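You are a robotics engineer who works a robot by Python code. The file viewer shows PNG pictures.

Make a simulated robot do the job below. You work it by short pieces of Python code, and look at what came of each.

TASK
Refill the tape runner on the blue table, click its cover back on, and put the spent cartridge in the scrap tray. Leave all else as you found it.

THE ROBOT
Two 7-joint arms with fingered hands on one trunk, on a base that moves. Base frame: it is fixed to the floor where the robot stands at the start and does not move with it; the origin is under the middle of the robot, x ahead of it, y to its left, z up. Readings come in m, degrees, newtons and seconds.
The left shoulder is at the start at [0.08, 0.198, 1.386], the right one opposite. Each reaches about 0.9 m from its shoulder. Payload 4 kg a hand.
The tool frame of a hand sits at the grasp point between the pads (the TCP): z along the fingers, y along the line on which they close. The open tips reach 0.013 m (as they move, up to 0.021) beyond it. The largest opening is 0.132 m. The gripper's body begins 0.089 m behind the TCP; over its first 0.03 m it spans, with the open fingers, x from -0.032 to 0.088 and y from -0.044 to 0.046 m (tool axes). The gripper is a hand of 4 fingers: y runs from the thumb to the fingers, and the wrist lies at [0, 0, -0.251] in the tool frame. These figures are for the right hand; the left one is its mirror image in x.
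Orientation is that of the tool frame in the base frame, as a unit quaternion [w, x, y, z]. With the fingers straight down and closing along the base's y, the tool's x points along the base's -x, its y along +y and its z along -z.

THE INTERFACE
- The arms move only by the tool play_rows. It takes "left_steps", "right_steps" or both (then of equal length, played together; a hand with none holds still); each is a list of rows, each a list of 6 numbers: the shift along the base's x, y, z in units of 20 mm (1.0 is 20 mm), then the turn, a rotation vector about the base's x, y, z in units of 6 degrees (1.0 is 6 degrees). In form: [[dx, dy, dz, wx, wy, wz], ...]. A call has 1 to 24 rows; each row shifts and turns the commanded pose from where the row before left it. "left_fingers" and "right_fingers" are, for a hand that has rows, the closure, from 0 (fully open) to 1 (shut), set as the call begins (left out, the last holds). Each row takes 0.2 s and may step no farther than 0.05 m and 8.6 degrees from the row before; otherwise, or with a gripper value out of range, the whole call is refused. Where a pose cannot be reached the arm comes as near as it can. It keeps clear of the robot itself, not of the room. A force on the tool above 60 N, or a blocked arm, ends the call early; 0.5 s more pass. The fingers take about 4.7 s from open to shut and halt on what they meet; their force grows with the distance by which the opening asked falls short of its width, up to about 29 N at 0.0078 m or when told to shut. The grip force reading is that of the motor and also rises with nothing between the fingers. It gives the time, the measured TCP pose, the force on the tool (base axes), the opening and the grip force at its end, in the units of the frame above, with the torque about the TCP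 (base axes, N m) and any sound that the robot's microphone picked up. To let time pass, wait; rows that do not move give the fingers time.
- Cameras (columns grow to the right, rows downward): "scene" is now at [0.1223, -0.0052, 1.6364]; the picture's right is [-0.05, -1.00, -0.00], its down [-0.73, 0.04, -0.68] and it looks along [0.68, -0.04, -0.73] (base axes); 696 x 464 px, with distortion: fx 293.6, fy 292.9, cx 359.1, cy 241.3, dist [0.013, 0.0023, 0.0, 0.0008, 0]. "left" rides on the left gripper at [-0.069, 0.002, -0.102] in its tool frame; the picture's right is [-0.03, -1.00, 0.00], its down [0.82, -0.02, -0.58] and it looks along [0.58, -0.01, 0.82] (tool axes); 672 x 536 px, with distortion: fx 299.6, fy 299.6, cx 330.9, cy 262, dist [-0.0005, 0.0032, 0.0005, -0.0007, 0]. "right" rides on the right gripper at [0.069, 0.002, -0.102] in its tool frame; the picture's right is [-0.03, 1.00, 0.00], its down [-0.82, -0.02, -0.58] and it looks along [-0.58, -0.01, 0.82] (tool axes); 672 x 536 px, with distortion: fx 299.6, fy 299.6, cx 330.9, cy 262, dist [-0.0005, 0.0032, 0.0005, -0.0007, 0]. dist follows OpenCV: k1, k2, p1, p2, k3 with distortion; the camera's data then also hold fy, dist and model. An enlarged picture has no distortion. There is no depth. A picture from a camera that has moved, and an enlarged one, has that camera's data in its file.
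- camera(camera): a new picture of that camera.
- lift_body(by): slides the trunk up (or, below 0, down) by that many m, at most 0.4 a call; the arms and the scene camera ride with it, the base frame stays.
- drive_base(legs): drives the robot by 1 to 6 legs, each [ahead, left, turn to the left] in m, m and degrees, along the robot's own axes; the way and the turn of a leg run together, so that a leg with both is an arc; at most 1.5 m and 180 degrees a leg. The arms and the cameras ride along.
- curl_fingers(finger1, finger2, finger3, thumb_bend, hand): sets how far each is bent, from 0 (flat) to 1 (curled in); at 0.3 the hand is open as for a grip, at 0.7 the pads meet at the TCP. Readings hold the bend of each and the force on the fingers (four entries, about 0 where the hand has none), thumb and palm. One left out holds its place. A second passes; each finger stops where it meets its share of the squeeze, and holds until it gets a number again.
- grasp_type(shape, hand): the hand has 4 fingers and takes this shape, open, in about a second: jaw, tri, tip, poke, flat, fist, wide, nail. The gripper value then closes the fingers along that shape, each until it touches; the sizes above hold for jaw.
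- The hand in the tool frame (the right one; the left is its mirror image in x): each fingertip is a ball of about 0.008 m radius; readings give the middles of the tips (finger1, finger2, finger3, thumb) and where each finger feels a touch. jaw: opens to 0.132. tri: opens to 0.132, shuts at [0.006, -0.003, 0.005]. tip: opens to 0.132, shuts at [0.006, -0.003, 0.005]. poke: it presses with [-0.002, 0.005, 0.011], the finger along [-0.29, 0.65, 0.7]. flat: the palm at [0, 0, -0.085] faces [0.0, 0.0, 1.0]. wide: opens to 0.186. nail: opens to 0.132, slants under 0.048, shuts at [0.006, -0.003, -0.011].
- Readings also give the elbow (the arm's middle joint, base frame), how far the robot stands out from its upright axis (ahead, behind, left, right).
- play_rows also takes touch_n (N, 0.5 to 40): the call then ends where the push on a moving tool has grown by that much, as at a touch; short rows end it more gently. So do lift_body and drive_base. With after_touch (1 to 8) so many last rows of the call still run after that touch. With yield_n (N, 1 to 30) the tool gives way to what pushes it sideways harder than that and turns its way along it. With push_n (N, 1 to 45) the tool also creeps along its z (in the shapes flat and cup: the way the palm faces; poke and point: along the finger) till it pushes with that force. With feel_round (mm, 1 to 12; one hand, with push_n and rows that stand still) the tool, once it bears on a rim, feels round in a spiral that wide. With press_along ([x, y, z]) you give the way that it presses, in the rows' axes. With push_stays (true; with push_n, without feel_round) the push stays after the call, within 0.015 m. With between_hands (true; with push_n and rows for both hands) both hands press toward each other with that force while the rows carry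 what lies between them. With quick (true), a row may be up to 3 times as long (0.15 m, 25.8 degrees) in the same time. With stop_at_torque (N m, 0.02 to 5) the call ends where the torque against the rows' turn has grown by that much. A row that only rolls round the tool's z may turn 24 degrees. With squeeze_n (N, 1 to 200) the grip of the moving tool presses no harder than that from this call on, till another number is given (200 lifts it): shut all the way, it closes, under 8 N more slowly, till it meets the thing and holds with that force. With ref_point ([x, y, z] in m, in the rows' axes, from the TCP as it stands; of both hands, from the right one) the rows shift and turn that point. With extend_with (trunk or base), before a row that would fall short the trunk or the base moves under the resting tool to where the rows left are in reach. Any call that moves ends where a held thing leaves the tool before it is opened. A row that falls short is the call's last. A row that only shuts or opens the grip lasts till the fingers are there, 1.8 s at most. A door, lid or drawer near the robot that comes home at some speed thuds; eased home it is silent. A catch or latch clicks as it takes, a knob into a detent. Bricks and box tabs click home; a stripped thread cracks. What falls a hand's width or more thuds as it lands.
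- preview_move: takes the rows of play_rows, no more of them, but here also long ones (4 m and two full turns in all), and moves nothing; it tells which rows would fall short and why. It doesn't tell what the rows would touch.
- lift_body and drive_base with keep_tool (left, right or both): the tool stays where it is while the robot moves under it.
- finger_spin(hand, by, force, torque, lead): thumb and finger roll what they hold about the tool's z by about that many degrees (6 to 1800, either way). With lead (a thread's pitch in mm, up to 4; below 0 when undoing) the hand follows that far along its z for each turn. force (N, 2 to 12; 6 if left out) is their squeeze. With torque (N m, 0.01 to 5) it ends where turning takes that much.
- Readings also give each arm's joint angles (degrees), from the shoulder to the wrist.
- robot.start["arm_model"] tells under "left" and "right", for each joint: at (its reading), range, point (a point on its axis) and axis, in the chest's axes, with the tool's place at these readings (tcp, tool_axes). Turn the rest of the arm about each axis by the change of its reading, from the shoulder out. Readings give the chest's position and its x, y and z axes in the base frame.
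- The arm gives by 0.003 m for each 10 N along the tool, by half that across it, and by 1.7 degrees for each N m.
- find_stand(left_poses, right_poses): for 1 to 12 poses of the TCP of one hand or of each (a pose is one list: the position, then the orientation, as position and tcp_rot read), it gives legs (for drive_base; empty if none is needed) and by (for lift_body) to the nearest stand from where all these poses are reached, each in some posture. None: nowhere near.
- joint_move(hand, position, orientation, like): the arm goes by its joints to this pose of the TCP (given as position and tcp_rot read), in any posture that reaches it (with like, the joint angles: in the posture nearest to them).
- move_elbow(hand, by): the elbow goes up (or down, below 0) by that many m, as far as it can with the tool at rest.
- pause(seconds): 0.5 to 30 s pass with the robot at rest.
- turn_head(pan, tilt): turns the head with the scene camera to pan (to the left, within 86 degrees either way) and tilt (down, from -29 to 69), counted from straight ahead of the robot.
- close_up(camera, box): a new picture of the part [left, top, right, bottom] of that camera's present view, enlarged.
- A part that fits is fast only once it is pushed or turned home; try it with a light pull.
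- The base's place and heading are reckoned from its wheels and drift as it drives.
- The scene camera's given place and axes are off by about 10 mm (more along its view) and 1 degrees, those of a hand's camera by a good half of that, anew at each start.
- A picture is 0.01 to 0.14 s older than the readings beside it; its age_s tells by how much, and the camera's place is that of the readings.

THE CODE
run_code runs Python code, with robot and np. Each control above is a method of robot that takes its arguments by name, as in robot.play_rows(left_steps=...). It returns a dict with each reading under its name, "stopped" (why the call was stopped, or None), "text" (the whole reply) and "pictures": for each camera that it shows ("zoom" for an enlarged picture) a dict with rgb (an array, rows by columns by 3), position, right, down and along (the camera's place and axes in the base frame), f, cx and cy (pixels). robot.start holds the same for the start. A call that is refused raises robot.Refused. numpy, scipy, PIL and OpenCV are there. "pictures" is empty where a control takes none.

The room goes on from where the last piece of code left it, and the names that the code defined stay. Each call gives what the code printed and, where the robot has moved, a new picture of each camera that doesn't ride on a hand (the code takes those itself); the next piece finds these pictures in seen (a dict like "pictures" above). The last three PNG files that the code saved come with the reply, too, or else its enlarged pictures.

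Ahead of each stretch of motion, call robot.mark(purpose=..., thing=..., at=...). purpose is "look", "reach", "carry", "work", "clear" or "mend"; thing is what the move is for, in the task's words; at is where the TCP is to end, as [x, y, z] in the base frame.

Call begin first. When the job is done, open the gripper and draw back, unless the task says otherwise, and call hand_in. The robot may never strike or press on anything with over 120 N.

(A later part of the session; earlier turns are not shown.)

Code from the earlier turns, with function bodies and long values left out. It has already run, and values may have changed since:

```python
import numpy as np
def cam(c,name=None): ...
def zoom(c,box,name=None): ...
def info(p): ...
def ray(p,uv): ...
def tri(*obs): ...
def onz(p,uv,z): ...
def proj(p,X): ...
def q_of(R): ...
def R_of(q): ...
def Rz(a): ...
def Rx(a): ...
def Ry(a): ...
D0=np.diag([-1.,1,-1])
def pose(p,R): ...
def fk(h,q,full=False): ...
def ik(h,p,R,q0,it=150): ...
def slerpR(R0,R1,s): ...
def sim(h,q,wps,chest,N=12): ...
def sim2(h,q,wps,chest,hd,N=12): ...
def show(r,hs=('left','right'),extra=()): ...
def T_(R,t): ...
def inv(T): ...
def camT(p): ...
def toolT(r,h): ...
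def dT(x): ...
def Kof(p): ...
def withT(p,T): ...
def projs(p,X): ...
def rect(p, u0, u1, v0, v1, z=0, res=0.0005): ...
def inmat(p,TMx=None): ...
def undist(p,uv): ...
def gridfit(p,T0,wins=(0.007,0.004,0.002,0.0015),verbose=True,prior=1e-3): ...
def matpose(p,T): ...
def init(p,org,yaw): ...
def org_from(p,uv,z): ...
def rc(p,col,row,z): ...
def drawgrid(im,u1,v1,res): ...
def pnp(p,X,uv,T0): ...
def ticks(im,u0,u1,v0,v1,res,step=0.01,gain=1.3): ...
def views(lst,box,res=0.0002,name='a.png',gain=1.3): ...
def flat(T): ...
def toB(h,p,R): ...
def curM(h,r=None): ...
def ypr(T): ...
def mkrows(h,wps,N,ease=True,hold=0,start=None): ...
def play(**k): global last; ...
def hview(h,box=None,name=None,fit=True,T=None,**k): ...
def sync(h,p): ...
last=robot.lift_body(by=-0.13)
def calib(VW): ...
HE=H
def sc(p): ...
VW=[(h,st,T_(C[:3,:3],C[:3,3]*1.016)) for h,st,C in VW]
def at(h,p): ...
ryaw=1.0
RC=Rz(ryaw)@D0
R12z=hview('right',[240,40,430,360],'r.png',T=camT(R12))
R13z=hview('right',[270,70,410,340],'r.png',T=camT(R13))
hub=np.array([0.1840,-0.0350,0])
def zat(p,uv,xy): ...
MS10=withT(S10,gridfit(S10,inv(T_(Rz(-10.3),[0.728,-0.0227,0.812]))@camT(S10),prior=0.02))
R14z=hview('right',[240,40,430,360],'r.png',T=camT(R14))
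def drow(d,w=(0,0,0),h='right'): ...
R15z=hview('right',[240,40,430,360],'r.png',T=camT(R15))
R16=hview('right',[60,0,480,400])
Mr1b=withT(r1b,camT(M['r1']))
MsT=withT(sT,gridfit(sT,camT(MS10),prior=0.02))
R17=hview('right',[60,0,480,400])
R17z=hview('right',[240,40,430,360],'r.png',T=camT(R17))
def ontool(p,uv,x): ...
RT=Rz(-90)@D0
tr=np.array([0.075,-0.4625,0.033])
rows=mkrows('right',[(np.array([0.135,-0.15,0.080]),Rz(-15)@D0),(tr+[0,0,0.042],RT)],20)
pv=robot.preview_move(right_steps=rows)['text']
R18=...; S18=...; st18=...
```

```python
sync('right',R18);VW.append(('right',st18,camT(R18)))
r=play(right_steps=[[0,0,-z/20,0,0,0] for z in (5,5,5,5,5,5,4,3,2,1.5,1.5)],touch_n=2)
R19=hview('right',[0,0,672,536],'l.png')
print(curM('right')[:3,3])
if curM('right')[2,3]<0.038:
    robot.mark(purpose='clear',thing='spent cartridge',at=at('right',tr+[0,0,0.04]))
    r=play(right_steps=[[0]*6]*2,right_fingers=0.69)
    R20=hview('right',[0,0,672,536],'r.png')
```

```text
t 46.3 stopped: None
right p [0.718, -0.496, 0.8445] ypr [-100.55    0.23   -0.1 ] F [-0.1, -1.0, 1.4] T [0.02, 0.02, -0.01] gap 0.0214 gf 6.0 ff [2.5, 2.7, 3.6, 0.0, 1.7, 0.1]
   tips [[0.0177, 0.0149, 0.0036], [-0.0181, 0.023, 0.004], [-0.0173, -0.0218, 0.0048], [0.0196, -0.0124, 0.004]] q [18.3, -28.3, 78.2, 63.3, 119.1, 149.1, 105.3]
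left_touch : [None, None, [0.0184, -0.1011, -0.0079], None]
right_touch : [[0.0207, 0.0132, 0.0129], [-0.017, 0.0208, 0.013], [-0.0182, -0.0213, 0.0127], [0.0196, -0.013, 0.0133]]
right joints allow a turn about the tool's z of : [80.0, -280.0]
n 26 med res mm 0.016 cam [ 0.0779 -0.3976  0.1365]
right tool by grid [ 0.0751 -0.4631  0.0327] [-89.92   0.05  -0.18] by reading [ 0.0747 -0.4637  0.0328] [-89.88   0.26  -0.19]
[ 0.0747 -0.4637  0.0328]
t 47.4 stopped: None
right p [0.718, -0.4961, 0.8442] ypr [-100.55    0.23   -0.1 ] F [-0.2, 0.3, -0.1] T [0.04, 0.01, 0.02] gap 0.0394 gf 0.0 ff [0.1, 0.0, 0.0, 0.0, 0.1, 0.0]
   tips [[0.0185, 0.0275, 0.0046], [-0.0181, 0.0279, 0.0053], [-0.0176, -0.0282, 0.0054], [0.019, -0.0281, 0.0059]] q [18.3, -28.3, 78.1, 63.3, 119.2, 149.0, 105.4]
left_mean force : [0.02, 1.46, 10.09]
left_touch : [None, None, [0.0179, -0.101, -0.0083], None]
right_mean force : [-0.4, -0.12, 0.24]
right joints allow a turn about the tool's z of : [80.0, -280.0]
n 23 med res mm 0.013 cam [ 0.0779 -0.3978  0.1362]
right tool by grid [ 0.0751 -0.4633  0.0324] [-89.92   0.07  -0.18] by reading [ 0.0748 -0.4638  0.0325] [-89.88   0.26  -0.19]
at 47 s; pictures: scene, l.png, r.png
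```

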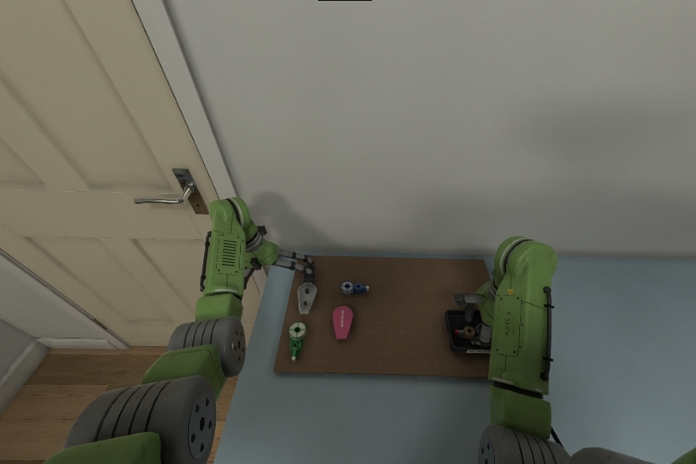

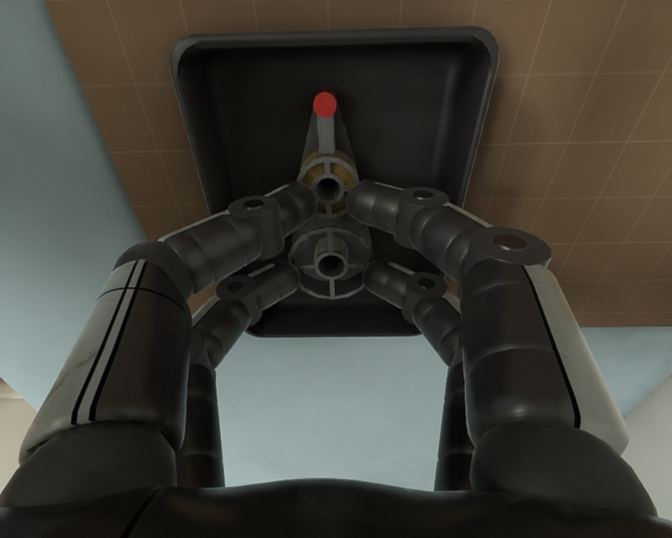

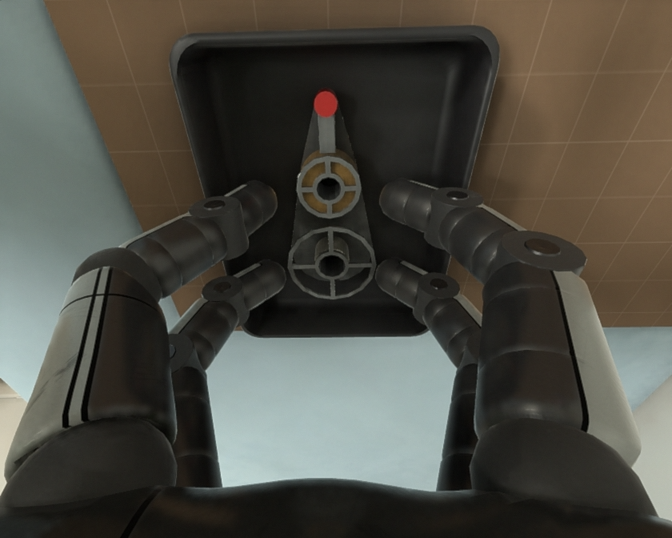

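```python
sync('right',R20)
gG=np.array([0.0497,-0.0304,0.0268]);RG=Rz(1.9)@D0
robot.mark(purpose='reach',thing='green refill cartridge',at=at('right',gG))
c=curM('right')[:3,3]
rows=[[0,0,0.3,0,0,0],[0,0,0.7,0,0,0]]
T0=toolT(last,'right');T0[2,3]+=0.02
rows+=mkrows('right',[(c+[0,0.01,0.040],Rz(-89)@D0),(np.array([0.06,-0.2,0.07]),Rz(-32)@D0),(gG+[0,0,0.02],RG)],20,start=T0,ease=False)
pv=robot.preview_move(right_steps=rows)['text'];print(pv[:100],np.abs(rows).max(0));print(np.array(rows)[:,[0,1,2,5]].round(2))
```

```text
every row is in reach
right fingertips at the last pose, as now bent (base frame): [[0.759, -0.034,  [0.1854 1.5064 0.7    0.011  0.0177 1.1903]
[[ 0.    0.    0.3   0.  ]
 [ 0.    0.    0.7   0.  ]
 [ 0.04  0.2   0.68  0.05]
 [ 0.06  0.34  0.32  0.12]
 [ 0.09  0.57 -0.    0.32]
 [ 0.12  0.86 -0.    0.59]
 [ 0.14  1.1  -0.    0.82]
 [ 0.16  1.28 -0.01  0.99]
 [ 0.18  1.41 -0.01  1.11]
 [ 0.18  1.48 -0.01  1.17]
 [ 0.19  1.51 -0.01  1.19]
 [ 0.18  1.48 -0.01  1.15]
 [ 0.17  1.4  -0.01  1.07]
 [ 0.16  1.26 -0.02  0.93]
 [ 0.14  1.14 -0.03  0.8 ]
 [ 0.14  1.12 -0.08  0.78]
 [ 0.14  1.1  -0.12  0.76]
 [ 0.14  1.09 -0.15  0.74]
 [ 0.13  1.07 -0.17  0.71]
 [ 0.13  1.05 -0.19  0.69]
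 [ 0.13  1.04 -0.2   0.67]
 [ 0.13  1.02 -0.2   0.65]]
at 47 s; pictures: scene
```

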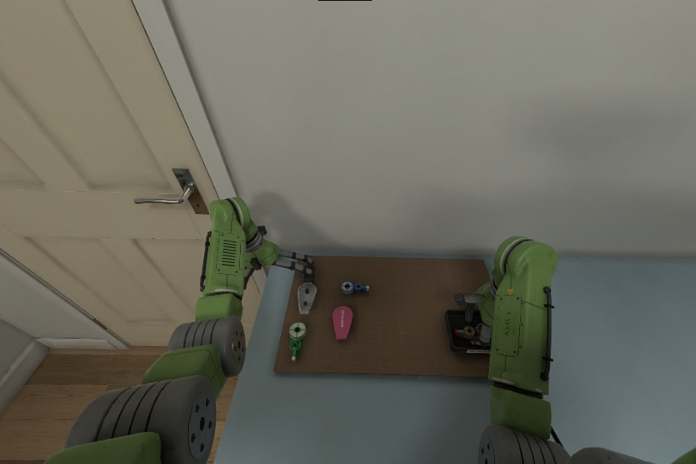

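```python
lr=np.array(rows[-1]);rows2=rows[:-1]+[list(map(float,lr*0.68)),list(map(float,lr*0.32))]
r=play(right_steps=rows2)
print(r['left_contact_force'])
R21=hview('right',[60,0,480,400]);st21=last
R21z=hview('right',[260,70,420,500],'r.png',T=camT(R21))
R21y=hview('right',[270,70,410,300],T=camT(R21))
views([(R21y,0.0163)],(-0.015,0.10,-0.065,0.005),res=0.00014,name='b.png',gain=1.3)
```

```text
t 52.6 stopped: None
right p [0.7738, -0.063, 0.8592] ypr [-8.95  0.01  0.11] F [0.9, -0.3, 0.1] T [-0.01, 0.02, -0.02] gap 0.0395 gf 0.1 ff [0.0, 0.0, 0.1, 0.1, 0.0, 0.1]
   tips [[0.0185, 0.0275, 0.0046], [-0.0177, 0.0289, 0.0048], [-0.0176, -0.0282, 0.0054], [0.019, -0.0281, 0.0059]] q [-41.8, 3.1, 66.4, 39.7, 126.0, 140.1, 80.8]
left_touch : [None, None, [0.0182, -0.1016, -0.0088], None]
right joints allow a turn about the tool's z of : [20.0, -240.0]
[0.0, 0.6, 10.5]
n 50 med res mm 0.064 cam [-0.0166 -0.028   0.1511]
right tool by grid [ 0.0491 -0.0284  0.0474] [ 1.69 -0.05  0.17] by reading [ 0.05   -0.0273  0.0462] [ 1.69  0.09 -0.05]
at 53 s; pictures: scene, r.png, b.png
```

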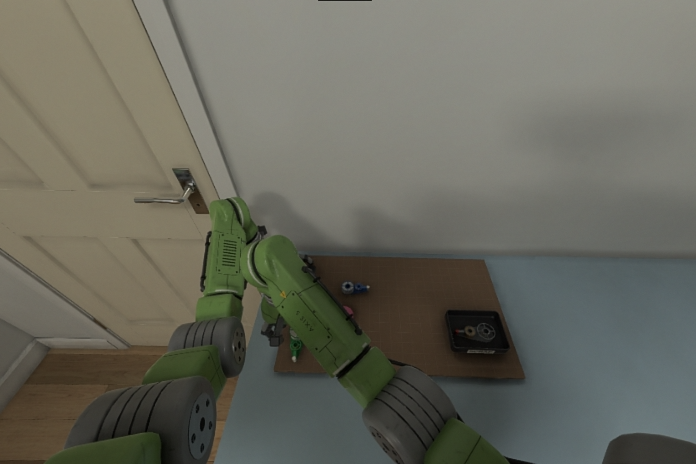

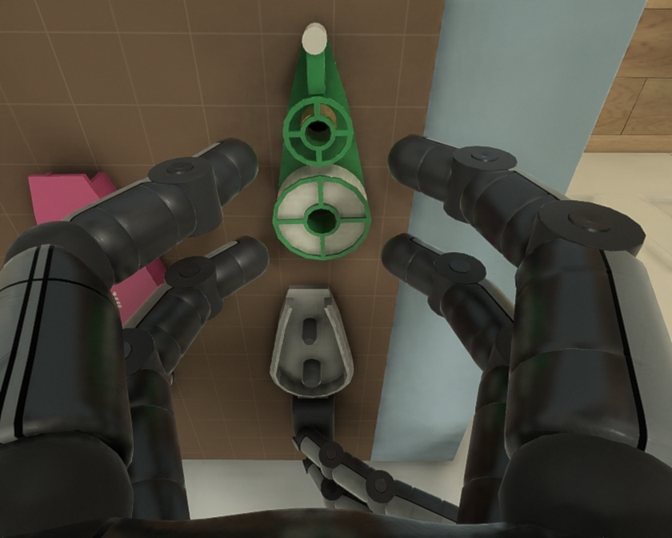

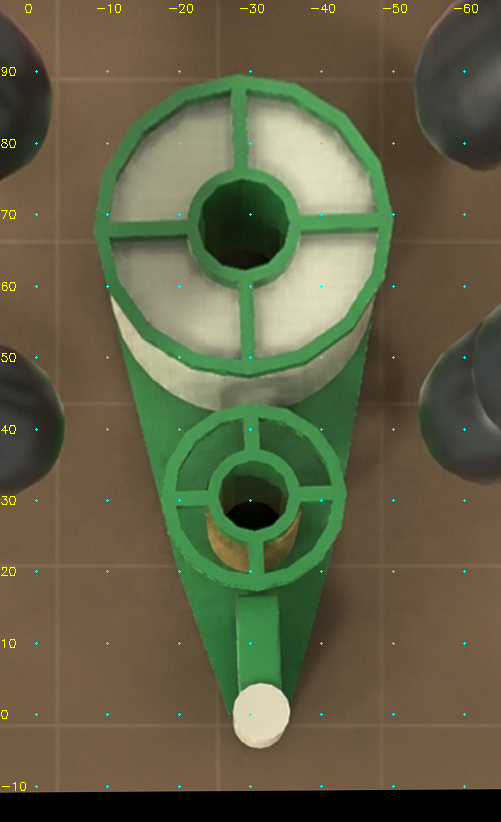

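```python
sync('right',R21);VW.append(('right',st21,camT(R21)))
gG=np.array([0.0502,-0.0296,0.0264]);RG=Rz(2.1)@D0
r=play(right_steps=mkrows('right',[(gG,RG)],5),right_fingers=0.60,touch_n=4)
R22=hview('right',[60,0,480,400]);st22=last
R22z=hview('right',[240,40,430,360],'r.png',T=camT(R22))
```

```text
t 53.9 stopped: None
right p [0.7721, -0.0654, 0.8374] ypr [-8.49  0.01  0.11] F [-0.1, 0.2, 0.3] T [-0.02, -0.01, -0.01] gap 0.052 gf 0.1 ff [0.0, 0.0, 0.1, 0.1, 0.0, 0.1]
   tips [[0.0182, 0.0347, 0.0043], [-0.018, 0.0342, 0.0056], [-0.0179, -0.0342, 0.0051], [0.0193, -0.0337, 0.0065]] q [-41.6, 2.6, 63.1, 41.7, 128.4, 136.9, 82.5]
left_touch : [None, None, [0.0178, -0.1001, -0.008], None]
right joints allow a turn about the tool's z of : [50.0, -250.0]
n 38 med res mm 0.046 cam [-0.0169 -0.0312  0.1312]
right tool by grid [ 0.0487 -0.031   0.0275] [2.16 0.03 0.16] by reading [ 0.0479 -0.031   0.0256] [ 2.15 -0.05  0.16]
at 54 s; pictures: scene, r.png
```

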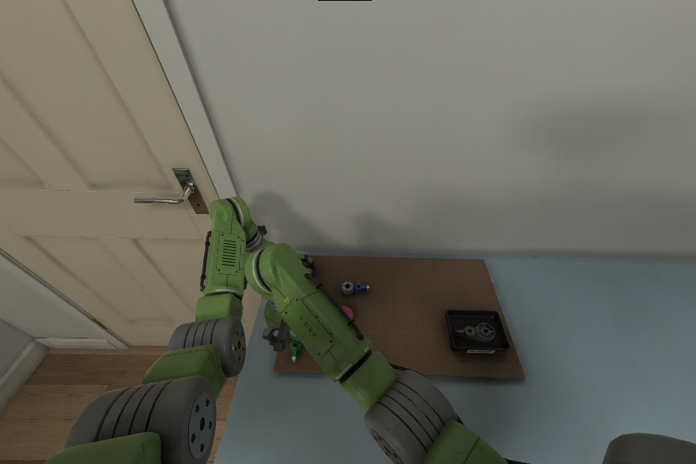

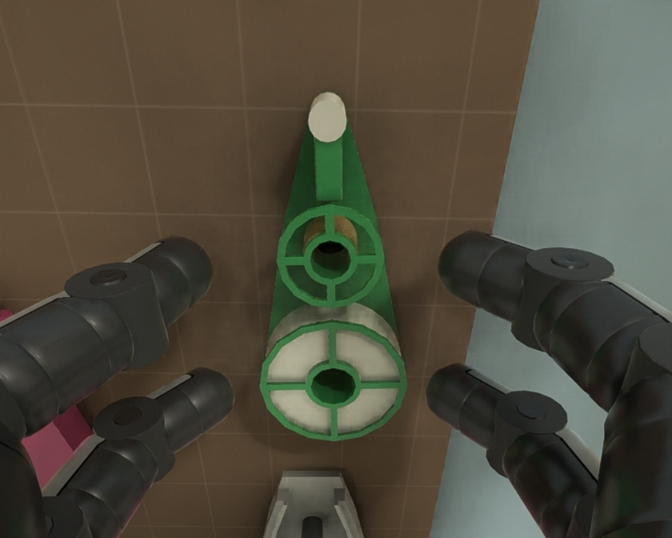

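```python
sync('right',R22)
r=play(right_steps=[drow((0.001,0.0009,-0.0012))]+[[0]*6]*5,right_fingers=1.0,squeeze_n=8)
R23=hview('right',[60,0,480,400]);st23=last
R23z=hview('right',[240,40,430,360],'r.png',T=camT(R23))
L23=hview('left',[470,420,590,520],'a.png',fit=False)
```

```text
t 55.6 stopped: None
right p [0.7747, -0.0651, 0.8404] ypr [-8.49 -0.1   0.24] F [0.6, 1.0, 4.9] T [0.0, -0.08, -0.02] gap 0.0216 gf 6.5 ff [2.2, 4.2, 4.2, 0.0, 2.3, 0.1]
   tips [[0.0178, 0.0144, 0.0041], [-0.0191, 0.0223, 0.0041], [-0.0176, -0.024, 0.0041], [0.0186, -0.0121, 0.0034]] q [-41.6, 3.1, 62.8, 41.6, 128.5, 136.7, 82.6]
left_mean force : [-0.18, 0.04, 9.96]
left_touch : [None, None, [0.0179, -0.1019, -0.007], None]
right_mean force : [0.15, -0.06, 1.27]
right_touch : [[0.0204, 0.0117, 0.0117], [-0.0183, 0.0195, 0.0127], [-0.018, -0.0208, 0.0119], [0.0206, -0.0128, 0.012]]
right joints allow a turn about the tool's z of : [50.0, -250.0]
n 38 med res mm 0.044 cam [-0.0151 -0.0299  0.1318]
right tool by grid [ 0.0507 -0.0296  0.0282] [ 2.13 -0.07  0.25] by reading [ 0.0512 -0.0303  0.0305] [ 2.16 -0.07  0.28]
at 56 s; pictures: scene, r.png, a.png
```

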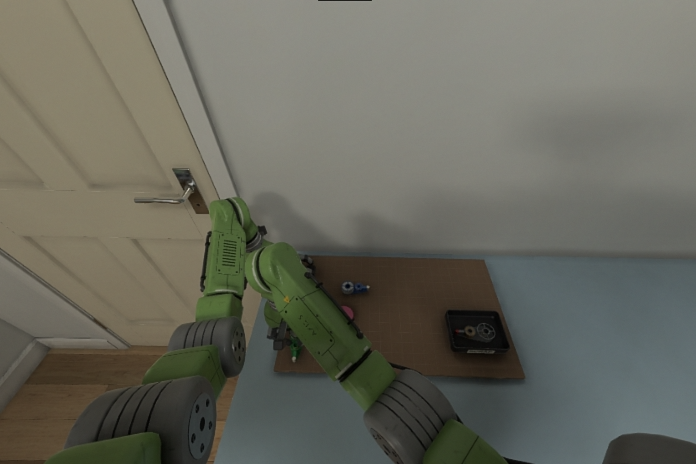

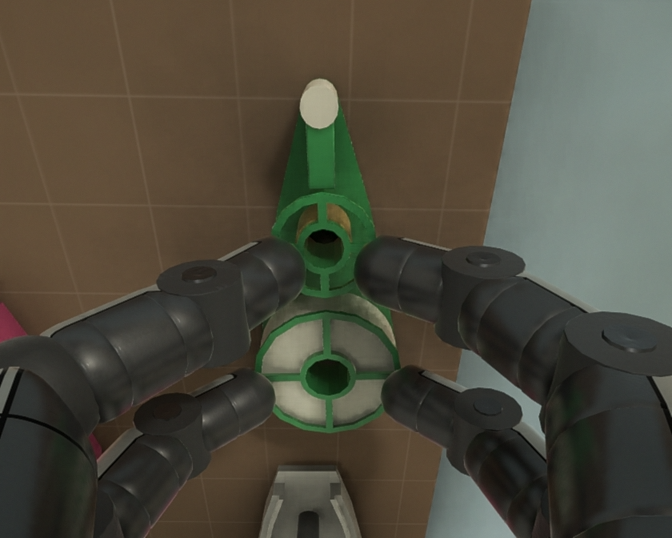

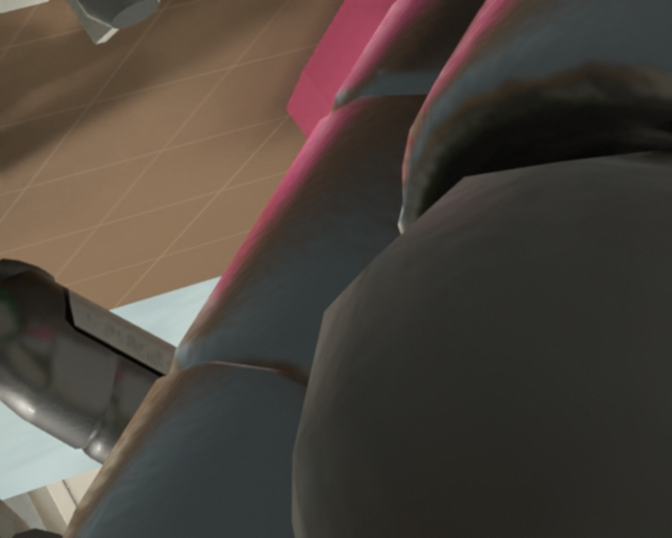

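```python
sync('right',R23)
gI=hub+Rz(ryaw)@np.array([-0.018,0,0.0305])
robot.mark(purpose='carry',thing='green refill cartridge',at=at('right',gI))
c=curM('right')[:3,3]
rows=mkrows('right',[(c+[0.001,0,0.018],RG),(np.array([0.095,-0.0315,0.060]),Rz(1.7)@D0),(gI+[0,0,0.0225],RC)],13)
r=play(right_steps=rows)
print(r['left_contact_force'])
R24=hview('right',[60,0,480,400]);st24=last
R24z=hview('right',[240,40,430,360],'r.png',T=camT(R24))
L24=hview('left',[480,280,672,480],'a.png',fit=False)
```

```text
t 58.7 stopped: None
right p [0.8864, -0.0913, 0.8619] ypr [-9.29 -0.02 -0.23] F [-0.1, 0.6, 0.6] T [-0.02, 0.0, -0.01] gap 0.02 gf 5.5 ff [2.7, 3.6, 4.0, 0.0, 3.0, 0.0]
   tips [[0.0178, 0.0144, 0.0041], [-0.0191, 0.0223, 0.0041], [-0.0173, -0.0235, 0.0055], [0.0186, -0.0121, 0.0034]] q [-32.9, 30.3, 44.3, 27.9, 133.9, 128.4, 80.4]
left_touch : [None, None, [0.0178, -0.1013, -0.0076], None]
right_touch : [[0.0218, 0.0122, 0.0124], [-0.0171, 0.0204, 0.0127], [-0.0172, -0.0209, 0.0125], [0.0196, -0.013, 0.014]]
right joints allow a turn about the tool's z of : [100.0, -260.0]
[-0.2, 0.1, 9.0]
n 43 med res mm 0.035 cam [ 0.0993 -0.0331  0.1542]
right tool by grid [ 0.165  -0.0347  0.0505] [ 1.19  0.   -0.17] by reading [ 0.1653 -0.0347  0.0496] [ 1.33  0.01 -0.22]
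at 59 s; pictures: scene, r.png, a.png
```

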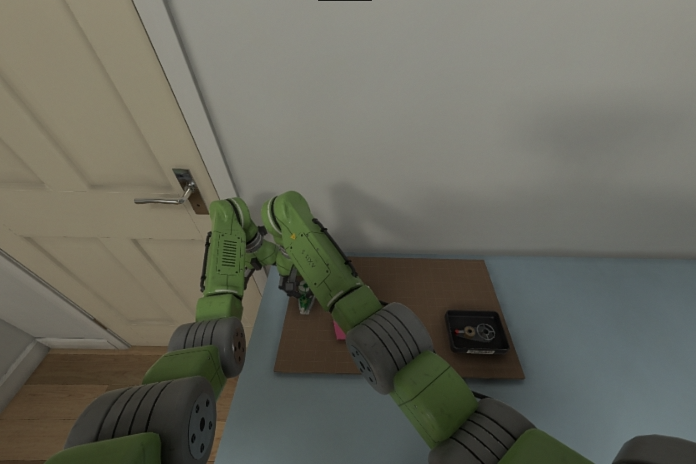

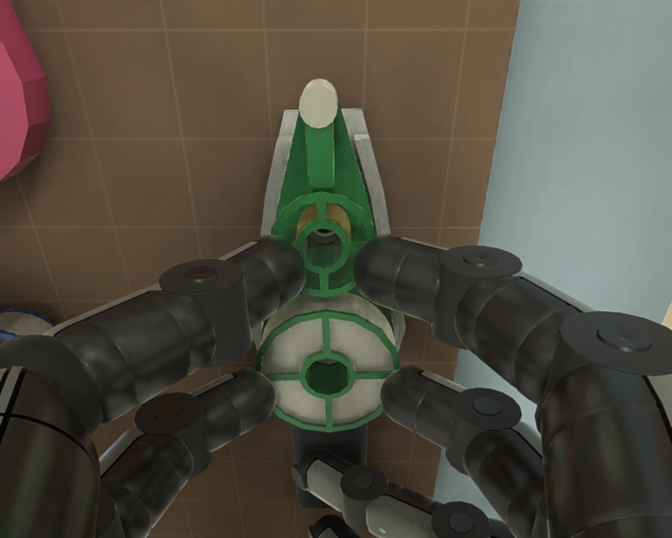

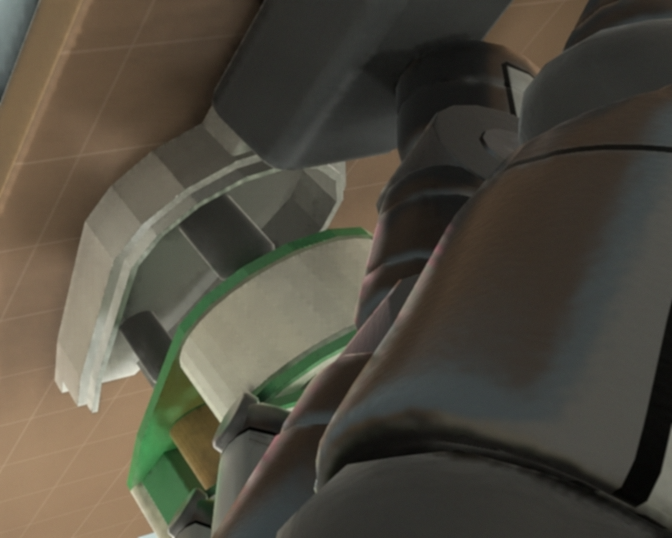

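```python
sync('right',R24)
z=0.0505-0.0124
big=onz(R24z,(328,378),z);sm_=onz(R24z,(324,248),z);tp=onz(R24z,(318,105),z-0.001)
print(big,sm_,tp)
d=(np.array([0.1841,-0.0350,0])+np.array([0.1459,-0.0356,0]))/2-(big+sm_)/2;print(d)
if np.abs(d[:2]).max()<0.002:
    r=play(right_steps=[drow((d[0],d[1],-0.002))]+[drow((0,0,-0.002))]*5,touch_n=2.5)
    R25=hview('right',[60,0,480,400]);st25=last
    R25z=hview('right',[240,40,430,360],'r.png',T=camT(R25))
    L25=hview('left',[480,280,672,480],'a.png',fit=False)
```

```text
[ 0.1829 -0.0345  0.0381] [ 0.1444 -0.0354  0.0381] [ 0.114  -0.0364  0.0371]
[ 0.0013 -0.0003 -0.0381]
t 60.3 stopped: None
right p [0.888, -0.0919, 0.8507] ypr [-9.4  -0.01 -0.11] F [-1.7, 0.6, -0.3] T [0.06, 0.09, 0.0] gap 0.02 gf 5.6 ff [3.2, 3.5, 3.5, 0.1, 3.1, 0.0]
   tips [[0.0178, 0.0144, 0.0041], [-0.0191, 0.0223, 0.0041], [-0.0173, -0.0235, 0.0055], [0.0186, -0.0121, 0.0034]] q [-32.7, 30.7, 41.9, 28.4, 135.3, 126.2, 81.6]
left_touch : [None, None, [0.0188, -0.1001, -0.0077], None]
right_touch : [[0.0203, 0.0118, 0.013], [-0.0173, 0.0193, 0.0126], [-0.0172, -0.0208, 0.0134], [0.0204, -0.0125, 0.0138]]
right joints allow a turn about the tool's z of : [100.0, -260.0]
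n 42 med res mm 0.032 cam [ 0.1011 -0.0338  0.1425]
right tool by grid [ 0.1668 -0.0353  0.0388] [ 1.14 -0.   -0.13] by reading [ 0.1666 -0.0349  0.0392] [ 1.08  0.01 -0.06]
at 60 s; pictures: scene, r.png, a.png
```

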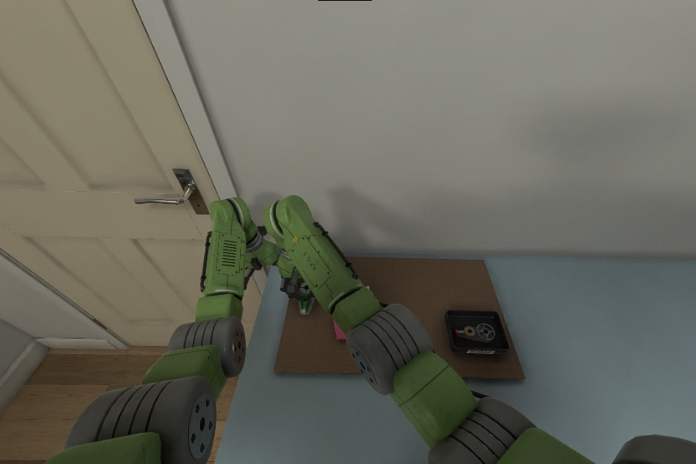

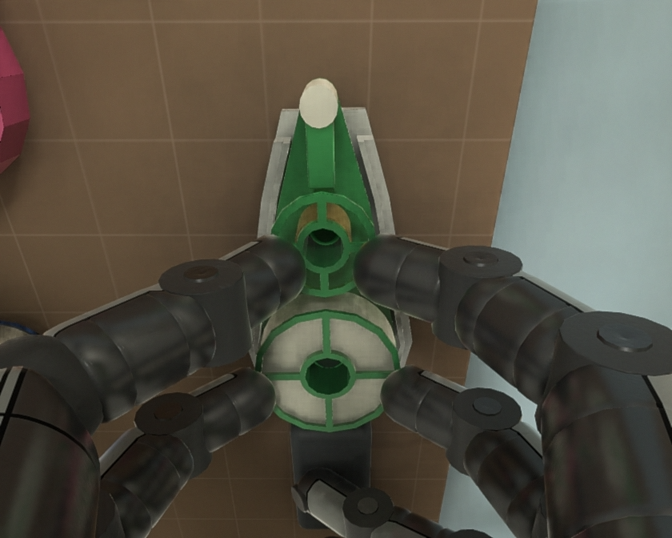

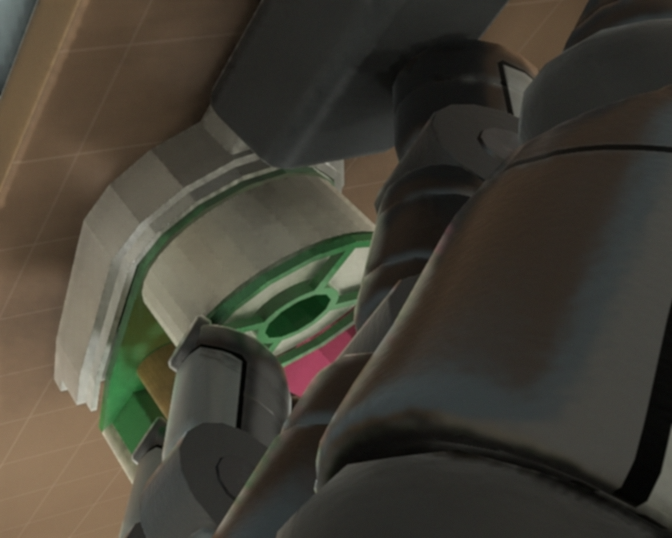

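```python
sync('right',R25)
r=play(right_steps=[drow((-0.0006,0.0001,-0.001))]+[drow((0,0,-0.002))]*3+[drow((0,0,-0.001))]*4,touch_n=5)
R26=hview('right',[60,0,480,400]);st26=last
R26z=hview('right',[240,40,430,360],'r.png',T=camT(R26))
L26=hview('left',[480,280,672,480],'a.png',fit=False)
```

```text
t 62.4 stopped: stopped in row 8 (right hand): the force on the tool changed by as much as was asked; the commanded pose now lies on the row's line, as far along as the tool got
right p [0.8891, -0.0917, 0.8426] ypr [-9.29 -0.24 -0.1 ] F [1.0, -0.4, 0.9] T [0.0, -0.08, 0.03] gap 0.0205 gf 7.9 ff [4.7, 6.0, 6.3, 0.0, 4.3, 0.0]
   tips [[0.0178, 0.0144, 0.0041], [-0.0178, 0.0219, 0.0048], [-0.0184, -0.0221, 0.0053], [0.0186, -0.0121, 0.0034]] q [-32.8, 30.6, 40.9, 29.0, 135.9, 124.9, 82.3]
left_touch : [None, None, [0.0185, -0.0979, -0.0052], None]
right_touch : [[0.0213, 0.012, 0.0128], [-0.0175, 0.0209, 0.0126], [-0.0167, -0.0213, 0.0128], [0.021, -0.0142, 0.0129]]
right joints allow a turn about the tool's z of : [90.0, -260.0]
stopped in row 8 (right hand) : the force on the tool changed by as much as was asked; the commanded pose now lies on the row's line, as far along as the tool got
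n 38 med res mm 0.033 cam [ 0.1021 -0.0332  0.1349]
right tool by grid [ 0.1681 -0.0347  0.0314] [ 1.21 -0.19 -0.16] by reading [ 0.1678 -0.0349  0.0307] [ 1.25 -0.23 -0.11]
at 62 s; pictures: scene, r.png, a.png
```

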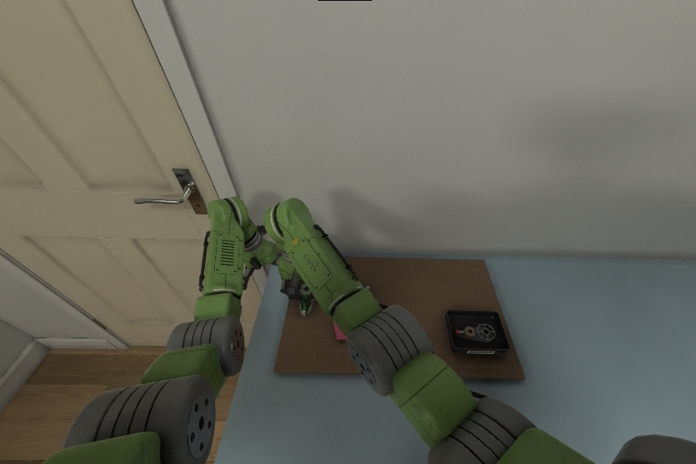

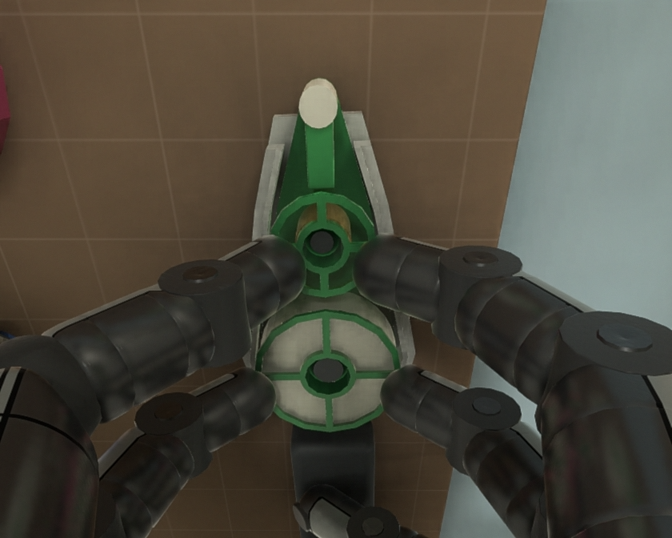

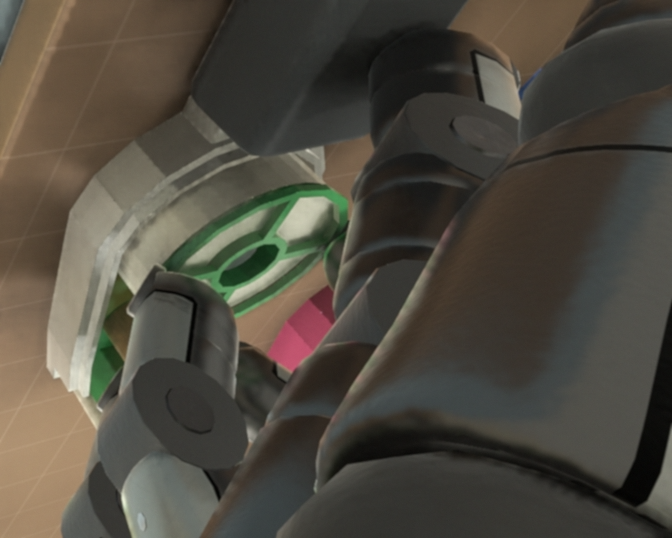

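```python
show(last,['left']);print(curM('left')[:3,3],(curM('left')@np.r_[last['left_fingertips'][2],1]))
sync('right',R26)
robot.mark(purpose='clear',thing='green refill cartridge',at=at('right',gI+[0,0,0.02]))
r=play(right_steps=[[0]*6]*2,right_fingers=0.62)
show(last,['left'])
R27=hview('right',[60,0,480,400]);st27=last
R27z=hview('right',[270,70,410,340],'r.png',T=camT(R27))
L27=hview('left',[480,280,672,480],'a.png',fit=False)
views([(R27z,0.018),(R27z,0.0085),(R13z,0.018),(R13z,0.0085)],(0.10,0.225,-0.07,0.0),res=0.00014,name='b.png',gain=1.6)
```

```text
t 62.4 stopped: stopped in row 8 (right hand): the force on the tool changed by as much as was asked; the commanded pose now lies on the row's line, as far along as the tool got
left p [0.9812, -0.0156, 0.7981] ypr [ -5.27   0.41 -16.25] F [-0.1, -1.7, 5.3] T [-0.41, 0.14, 0.09] gap 0.186 gf 0.0 ff [0.0, 0.0, 5.0, 0.1, 0.0, 0.0]
   tips [[-0.0182, 0.1025, -0.0128], [0.0182, 0.1023, -0.0131], [0.0175, -0.0988, -0.0105], [-0.0179, -0.1008, -0.0142]] q [6.6, 45.6, -4.8, 60.2, 150.5, 128.5, -138.5]
left_touch : [None, None, [0.0185, -0.0979, -0.0052], None]
right_touch : [[0.0213, 0.012, 0.0128], [-0.0175, 0.0209, 0.0126], [-0.0167, -0.0213, 0.0128], [0.021, -0.0142, 0.0129]]
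right joints allow a turn about the tool's z of : [90.0, -260.0]
stopped in row 8 (right hand) : the force on the tool changed by as much as was asked; the commanded pose now lies on the row's line, as far along as the tool got
[ 0.246   0.0579 -0.0124] [ 0.2377 -0.0353  0.0254  1.    ]
t 64.5 stopped: None
right p [0.8879, -0.0913, 0.8426] ypr [-9.52 -0.01 -0.11] F [0.0, -0.5, -0.6] T [-0.02, 0.0, -0.03] gap 0.0503 gf 0.0 ff [0.0, 0.0, 0.0, 0.0, 0.1, 0.1]
   tips [[0.0178, 0.0332, 0.0049], [-0.0173, 0.0328, 0.0052], [-0.0176, -0.033, 0.0065], [0.0191, -0.0331, 0.0052]] q [-32.7, 30.1, 41.4, 29.2, 135.8, 125.3, 82.1]
left_mean force : [0.36, -0.08, 3.64]
left_touch : [None, None, [0.0177, -0.0991, -0.0058], None]
right_mean force : [-0.03, 0.02, 0.4]
right joints allow a turn about the tool's z of : [100.0, -260.0]
t 64.5 stopped: None
left p [0.981, -0.0138, 0.7969] ypr [ -5.15   0.44 -15.78] F [0.6, -0.8, 3.1] T [-0.3, 0.13, 0.06] gap 0.1854 gf 0.0 ff [0.2, 0.0, 3.3, 0.0, 0.1, 0.0]
   tips [[-0.0182, 0.1025, -0.0128], [0.0182, 0.1023, -0.0131], [0.0183, -0.1006, -0.0121], [-0.0179, -0.1008, -0.0142]] q [6.5, 45.3, -4.7, 60.5, 150.0, 128.5, -138.5]
left_mean force : [0.36, -0.08, 3.64]
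left_touch : [None, None, [0.0177, -0.0991, -0.0058], None]
right_mean force : [-0.03, 0.02, 0.4]
right joints allow a turn about the tool's z of : [100.0, -260.0]
n 35 med res mm 0.047 cam [ 0.101  -0.0343  0.1344]
right tool by grid [ 0.1669 -0.0359  0.0308] [ 1.2  -0.1  -0.18] by reading [ 0.1668 -0.0345  0.0314] [ 0.98  0.04 -0.18]
at 64 s; pictures: scene, r.png, a.png
```

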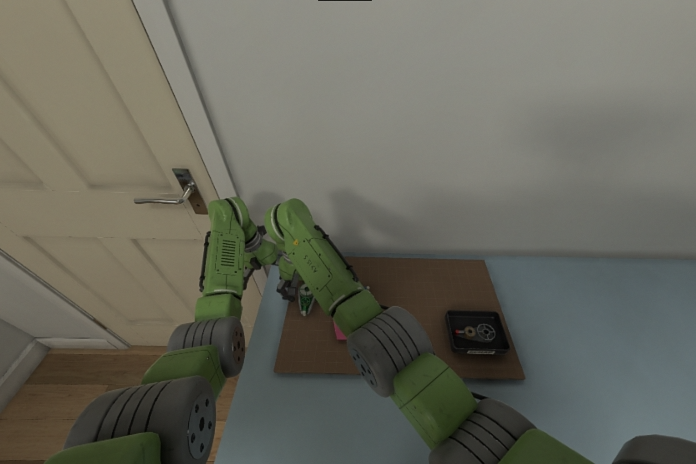

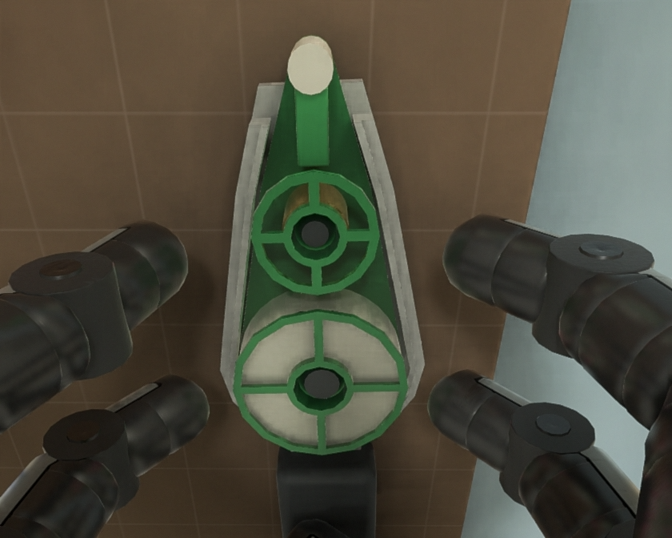

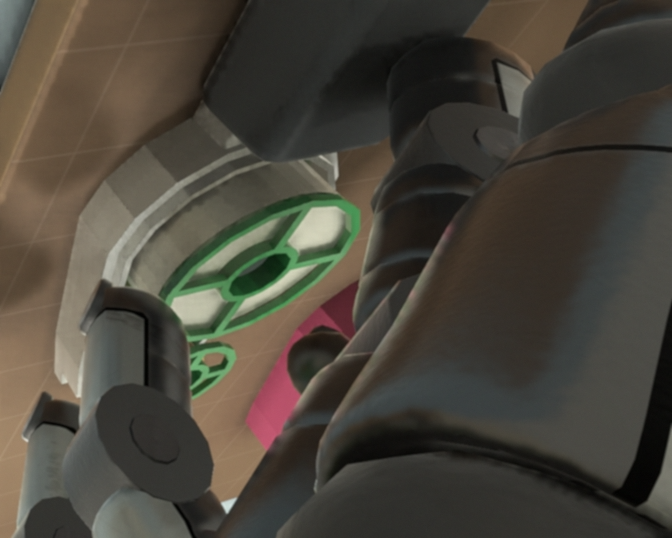

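View /workdir/runs/start0/b.png

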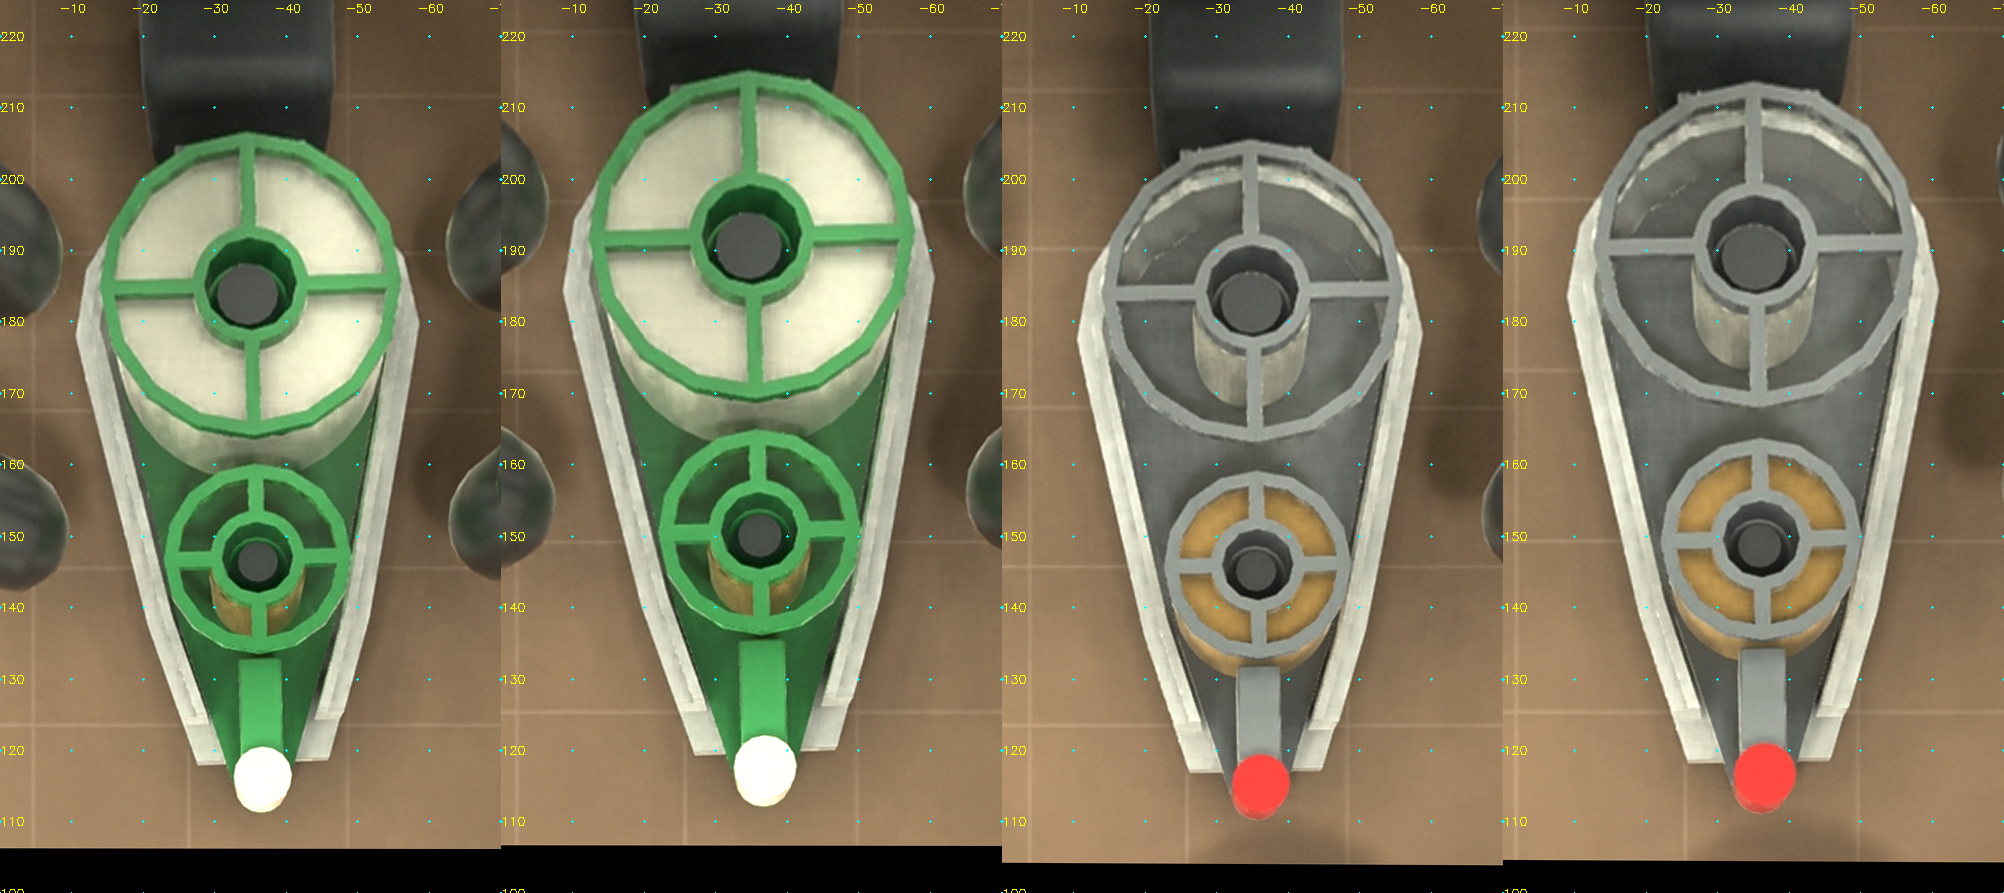

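```python
sync('right',R27)
gV=np.array([0.0998,-0.1359,0.0157])
robot.mark(purpose='reach',thing='cover',at=at('right',gV))
c=curM('right')[:3,3]
rows=mkrows('right',[(c+[0,0,0.012],RC),(np.array([0.135,-0.085,0.048]),RC),(gV+[0,0,0.021],RC)],9)
r=play(right_steps=rows,right_fingers=0.51)
print(r['left_contact_force'])
R28=hview('right',[60,0,600,400]);st28=last
R28z=hview('right',[270,70,410,340],'r.png',T=camT(R28))
S28=zoom('scene',[275,265,345,365]);MS28=withT(S28,gridfit(S28,camT(MS10),prior=0.02))
MS18=withT(S18,gridfit(S18,camT(MS10),prior=0.02))
L28=hview('left',[480,280,672,480],'a.png',fit=False)
views([(R28z,0.013),(R12z,0.013),(MS18,0.013)],(0.04,0.15,-0.17,-0.10),res=0.00014,name='b.png')
```

```text
t 66.9 stopped: None
right p [0.8012, -0.1799, 0.849] ypr [-9.52 -0.12 -0.1 ] F [0.0, -0.2, 0.8] T [0.02, 0.01, 0.0] gap 0.0641 gf 0.0 ff [0.0, 0.1, 0.1, 0.1, 0.1, 0.1]
   tips [[0.0186, 0.0405, 0.0042], [-0.0182, 0.0401, 0.005], [-0.0185, -0.0397, 0.0052], [0.0191, -0.0394, 0.0061]] q [-27.8, -6.8, 71.8, 44.4, 125.4, 140.7, 66.7]
left_touch : [None, None, [0.0182, -0.1005, -0.0073], None]
right joints allow a turn about the tool's z of : [120.0, -250.0]
[0.0, -0.8, 3.7]
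n 105 med res mm 0.058 cam [ 0.0321 -0.1361  0.1406]
right tool by grid [ 0.0981 -0.1374  0.0371] [ 1.22 -0.15 -0.04] by reading [ 0.0981 -0.139   0.0372] [ 1.2  -0.22 -0.17]
n 62 med res mm 0.043 cam [-0.2545 -0.1802  0.6814]
n 181 med res mm 0.03 cam [-0.2555 -0.1812  0.6817]
at 67 s; pictures: scene, r.png, a.png, b.png
```

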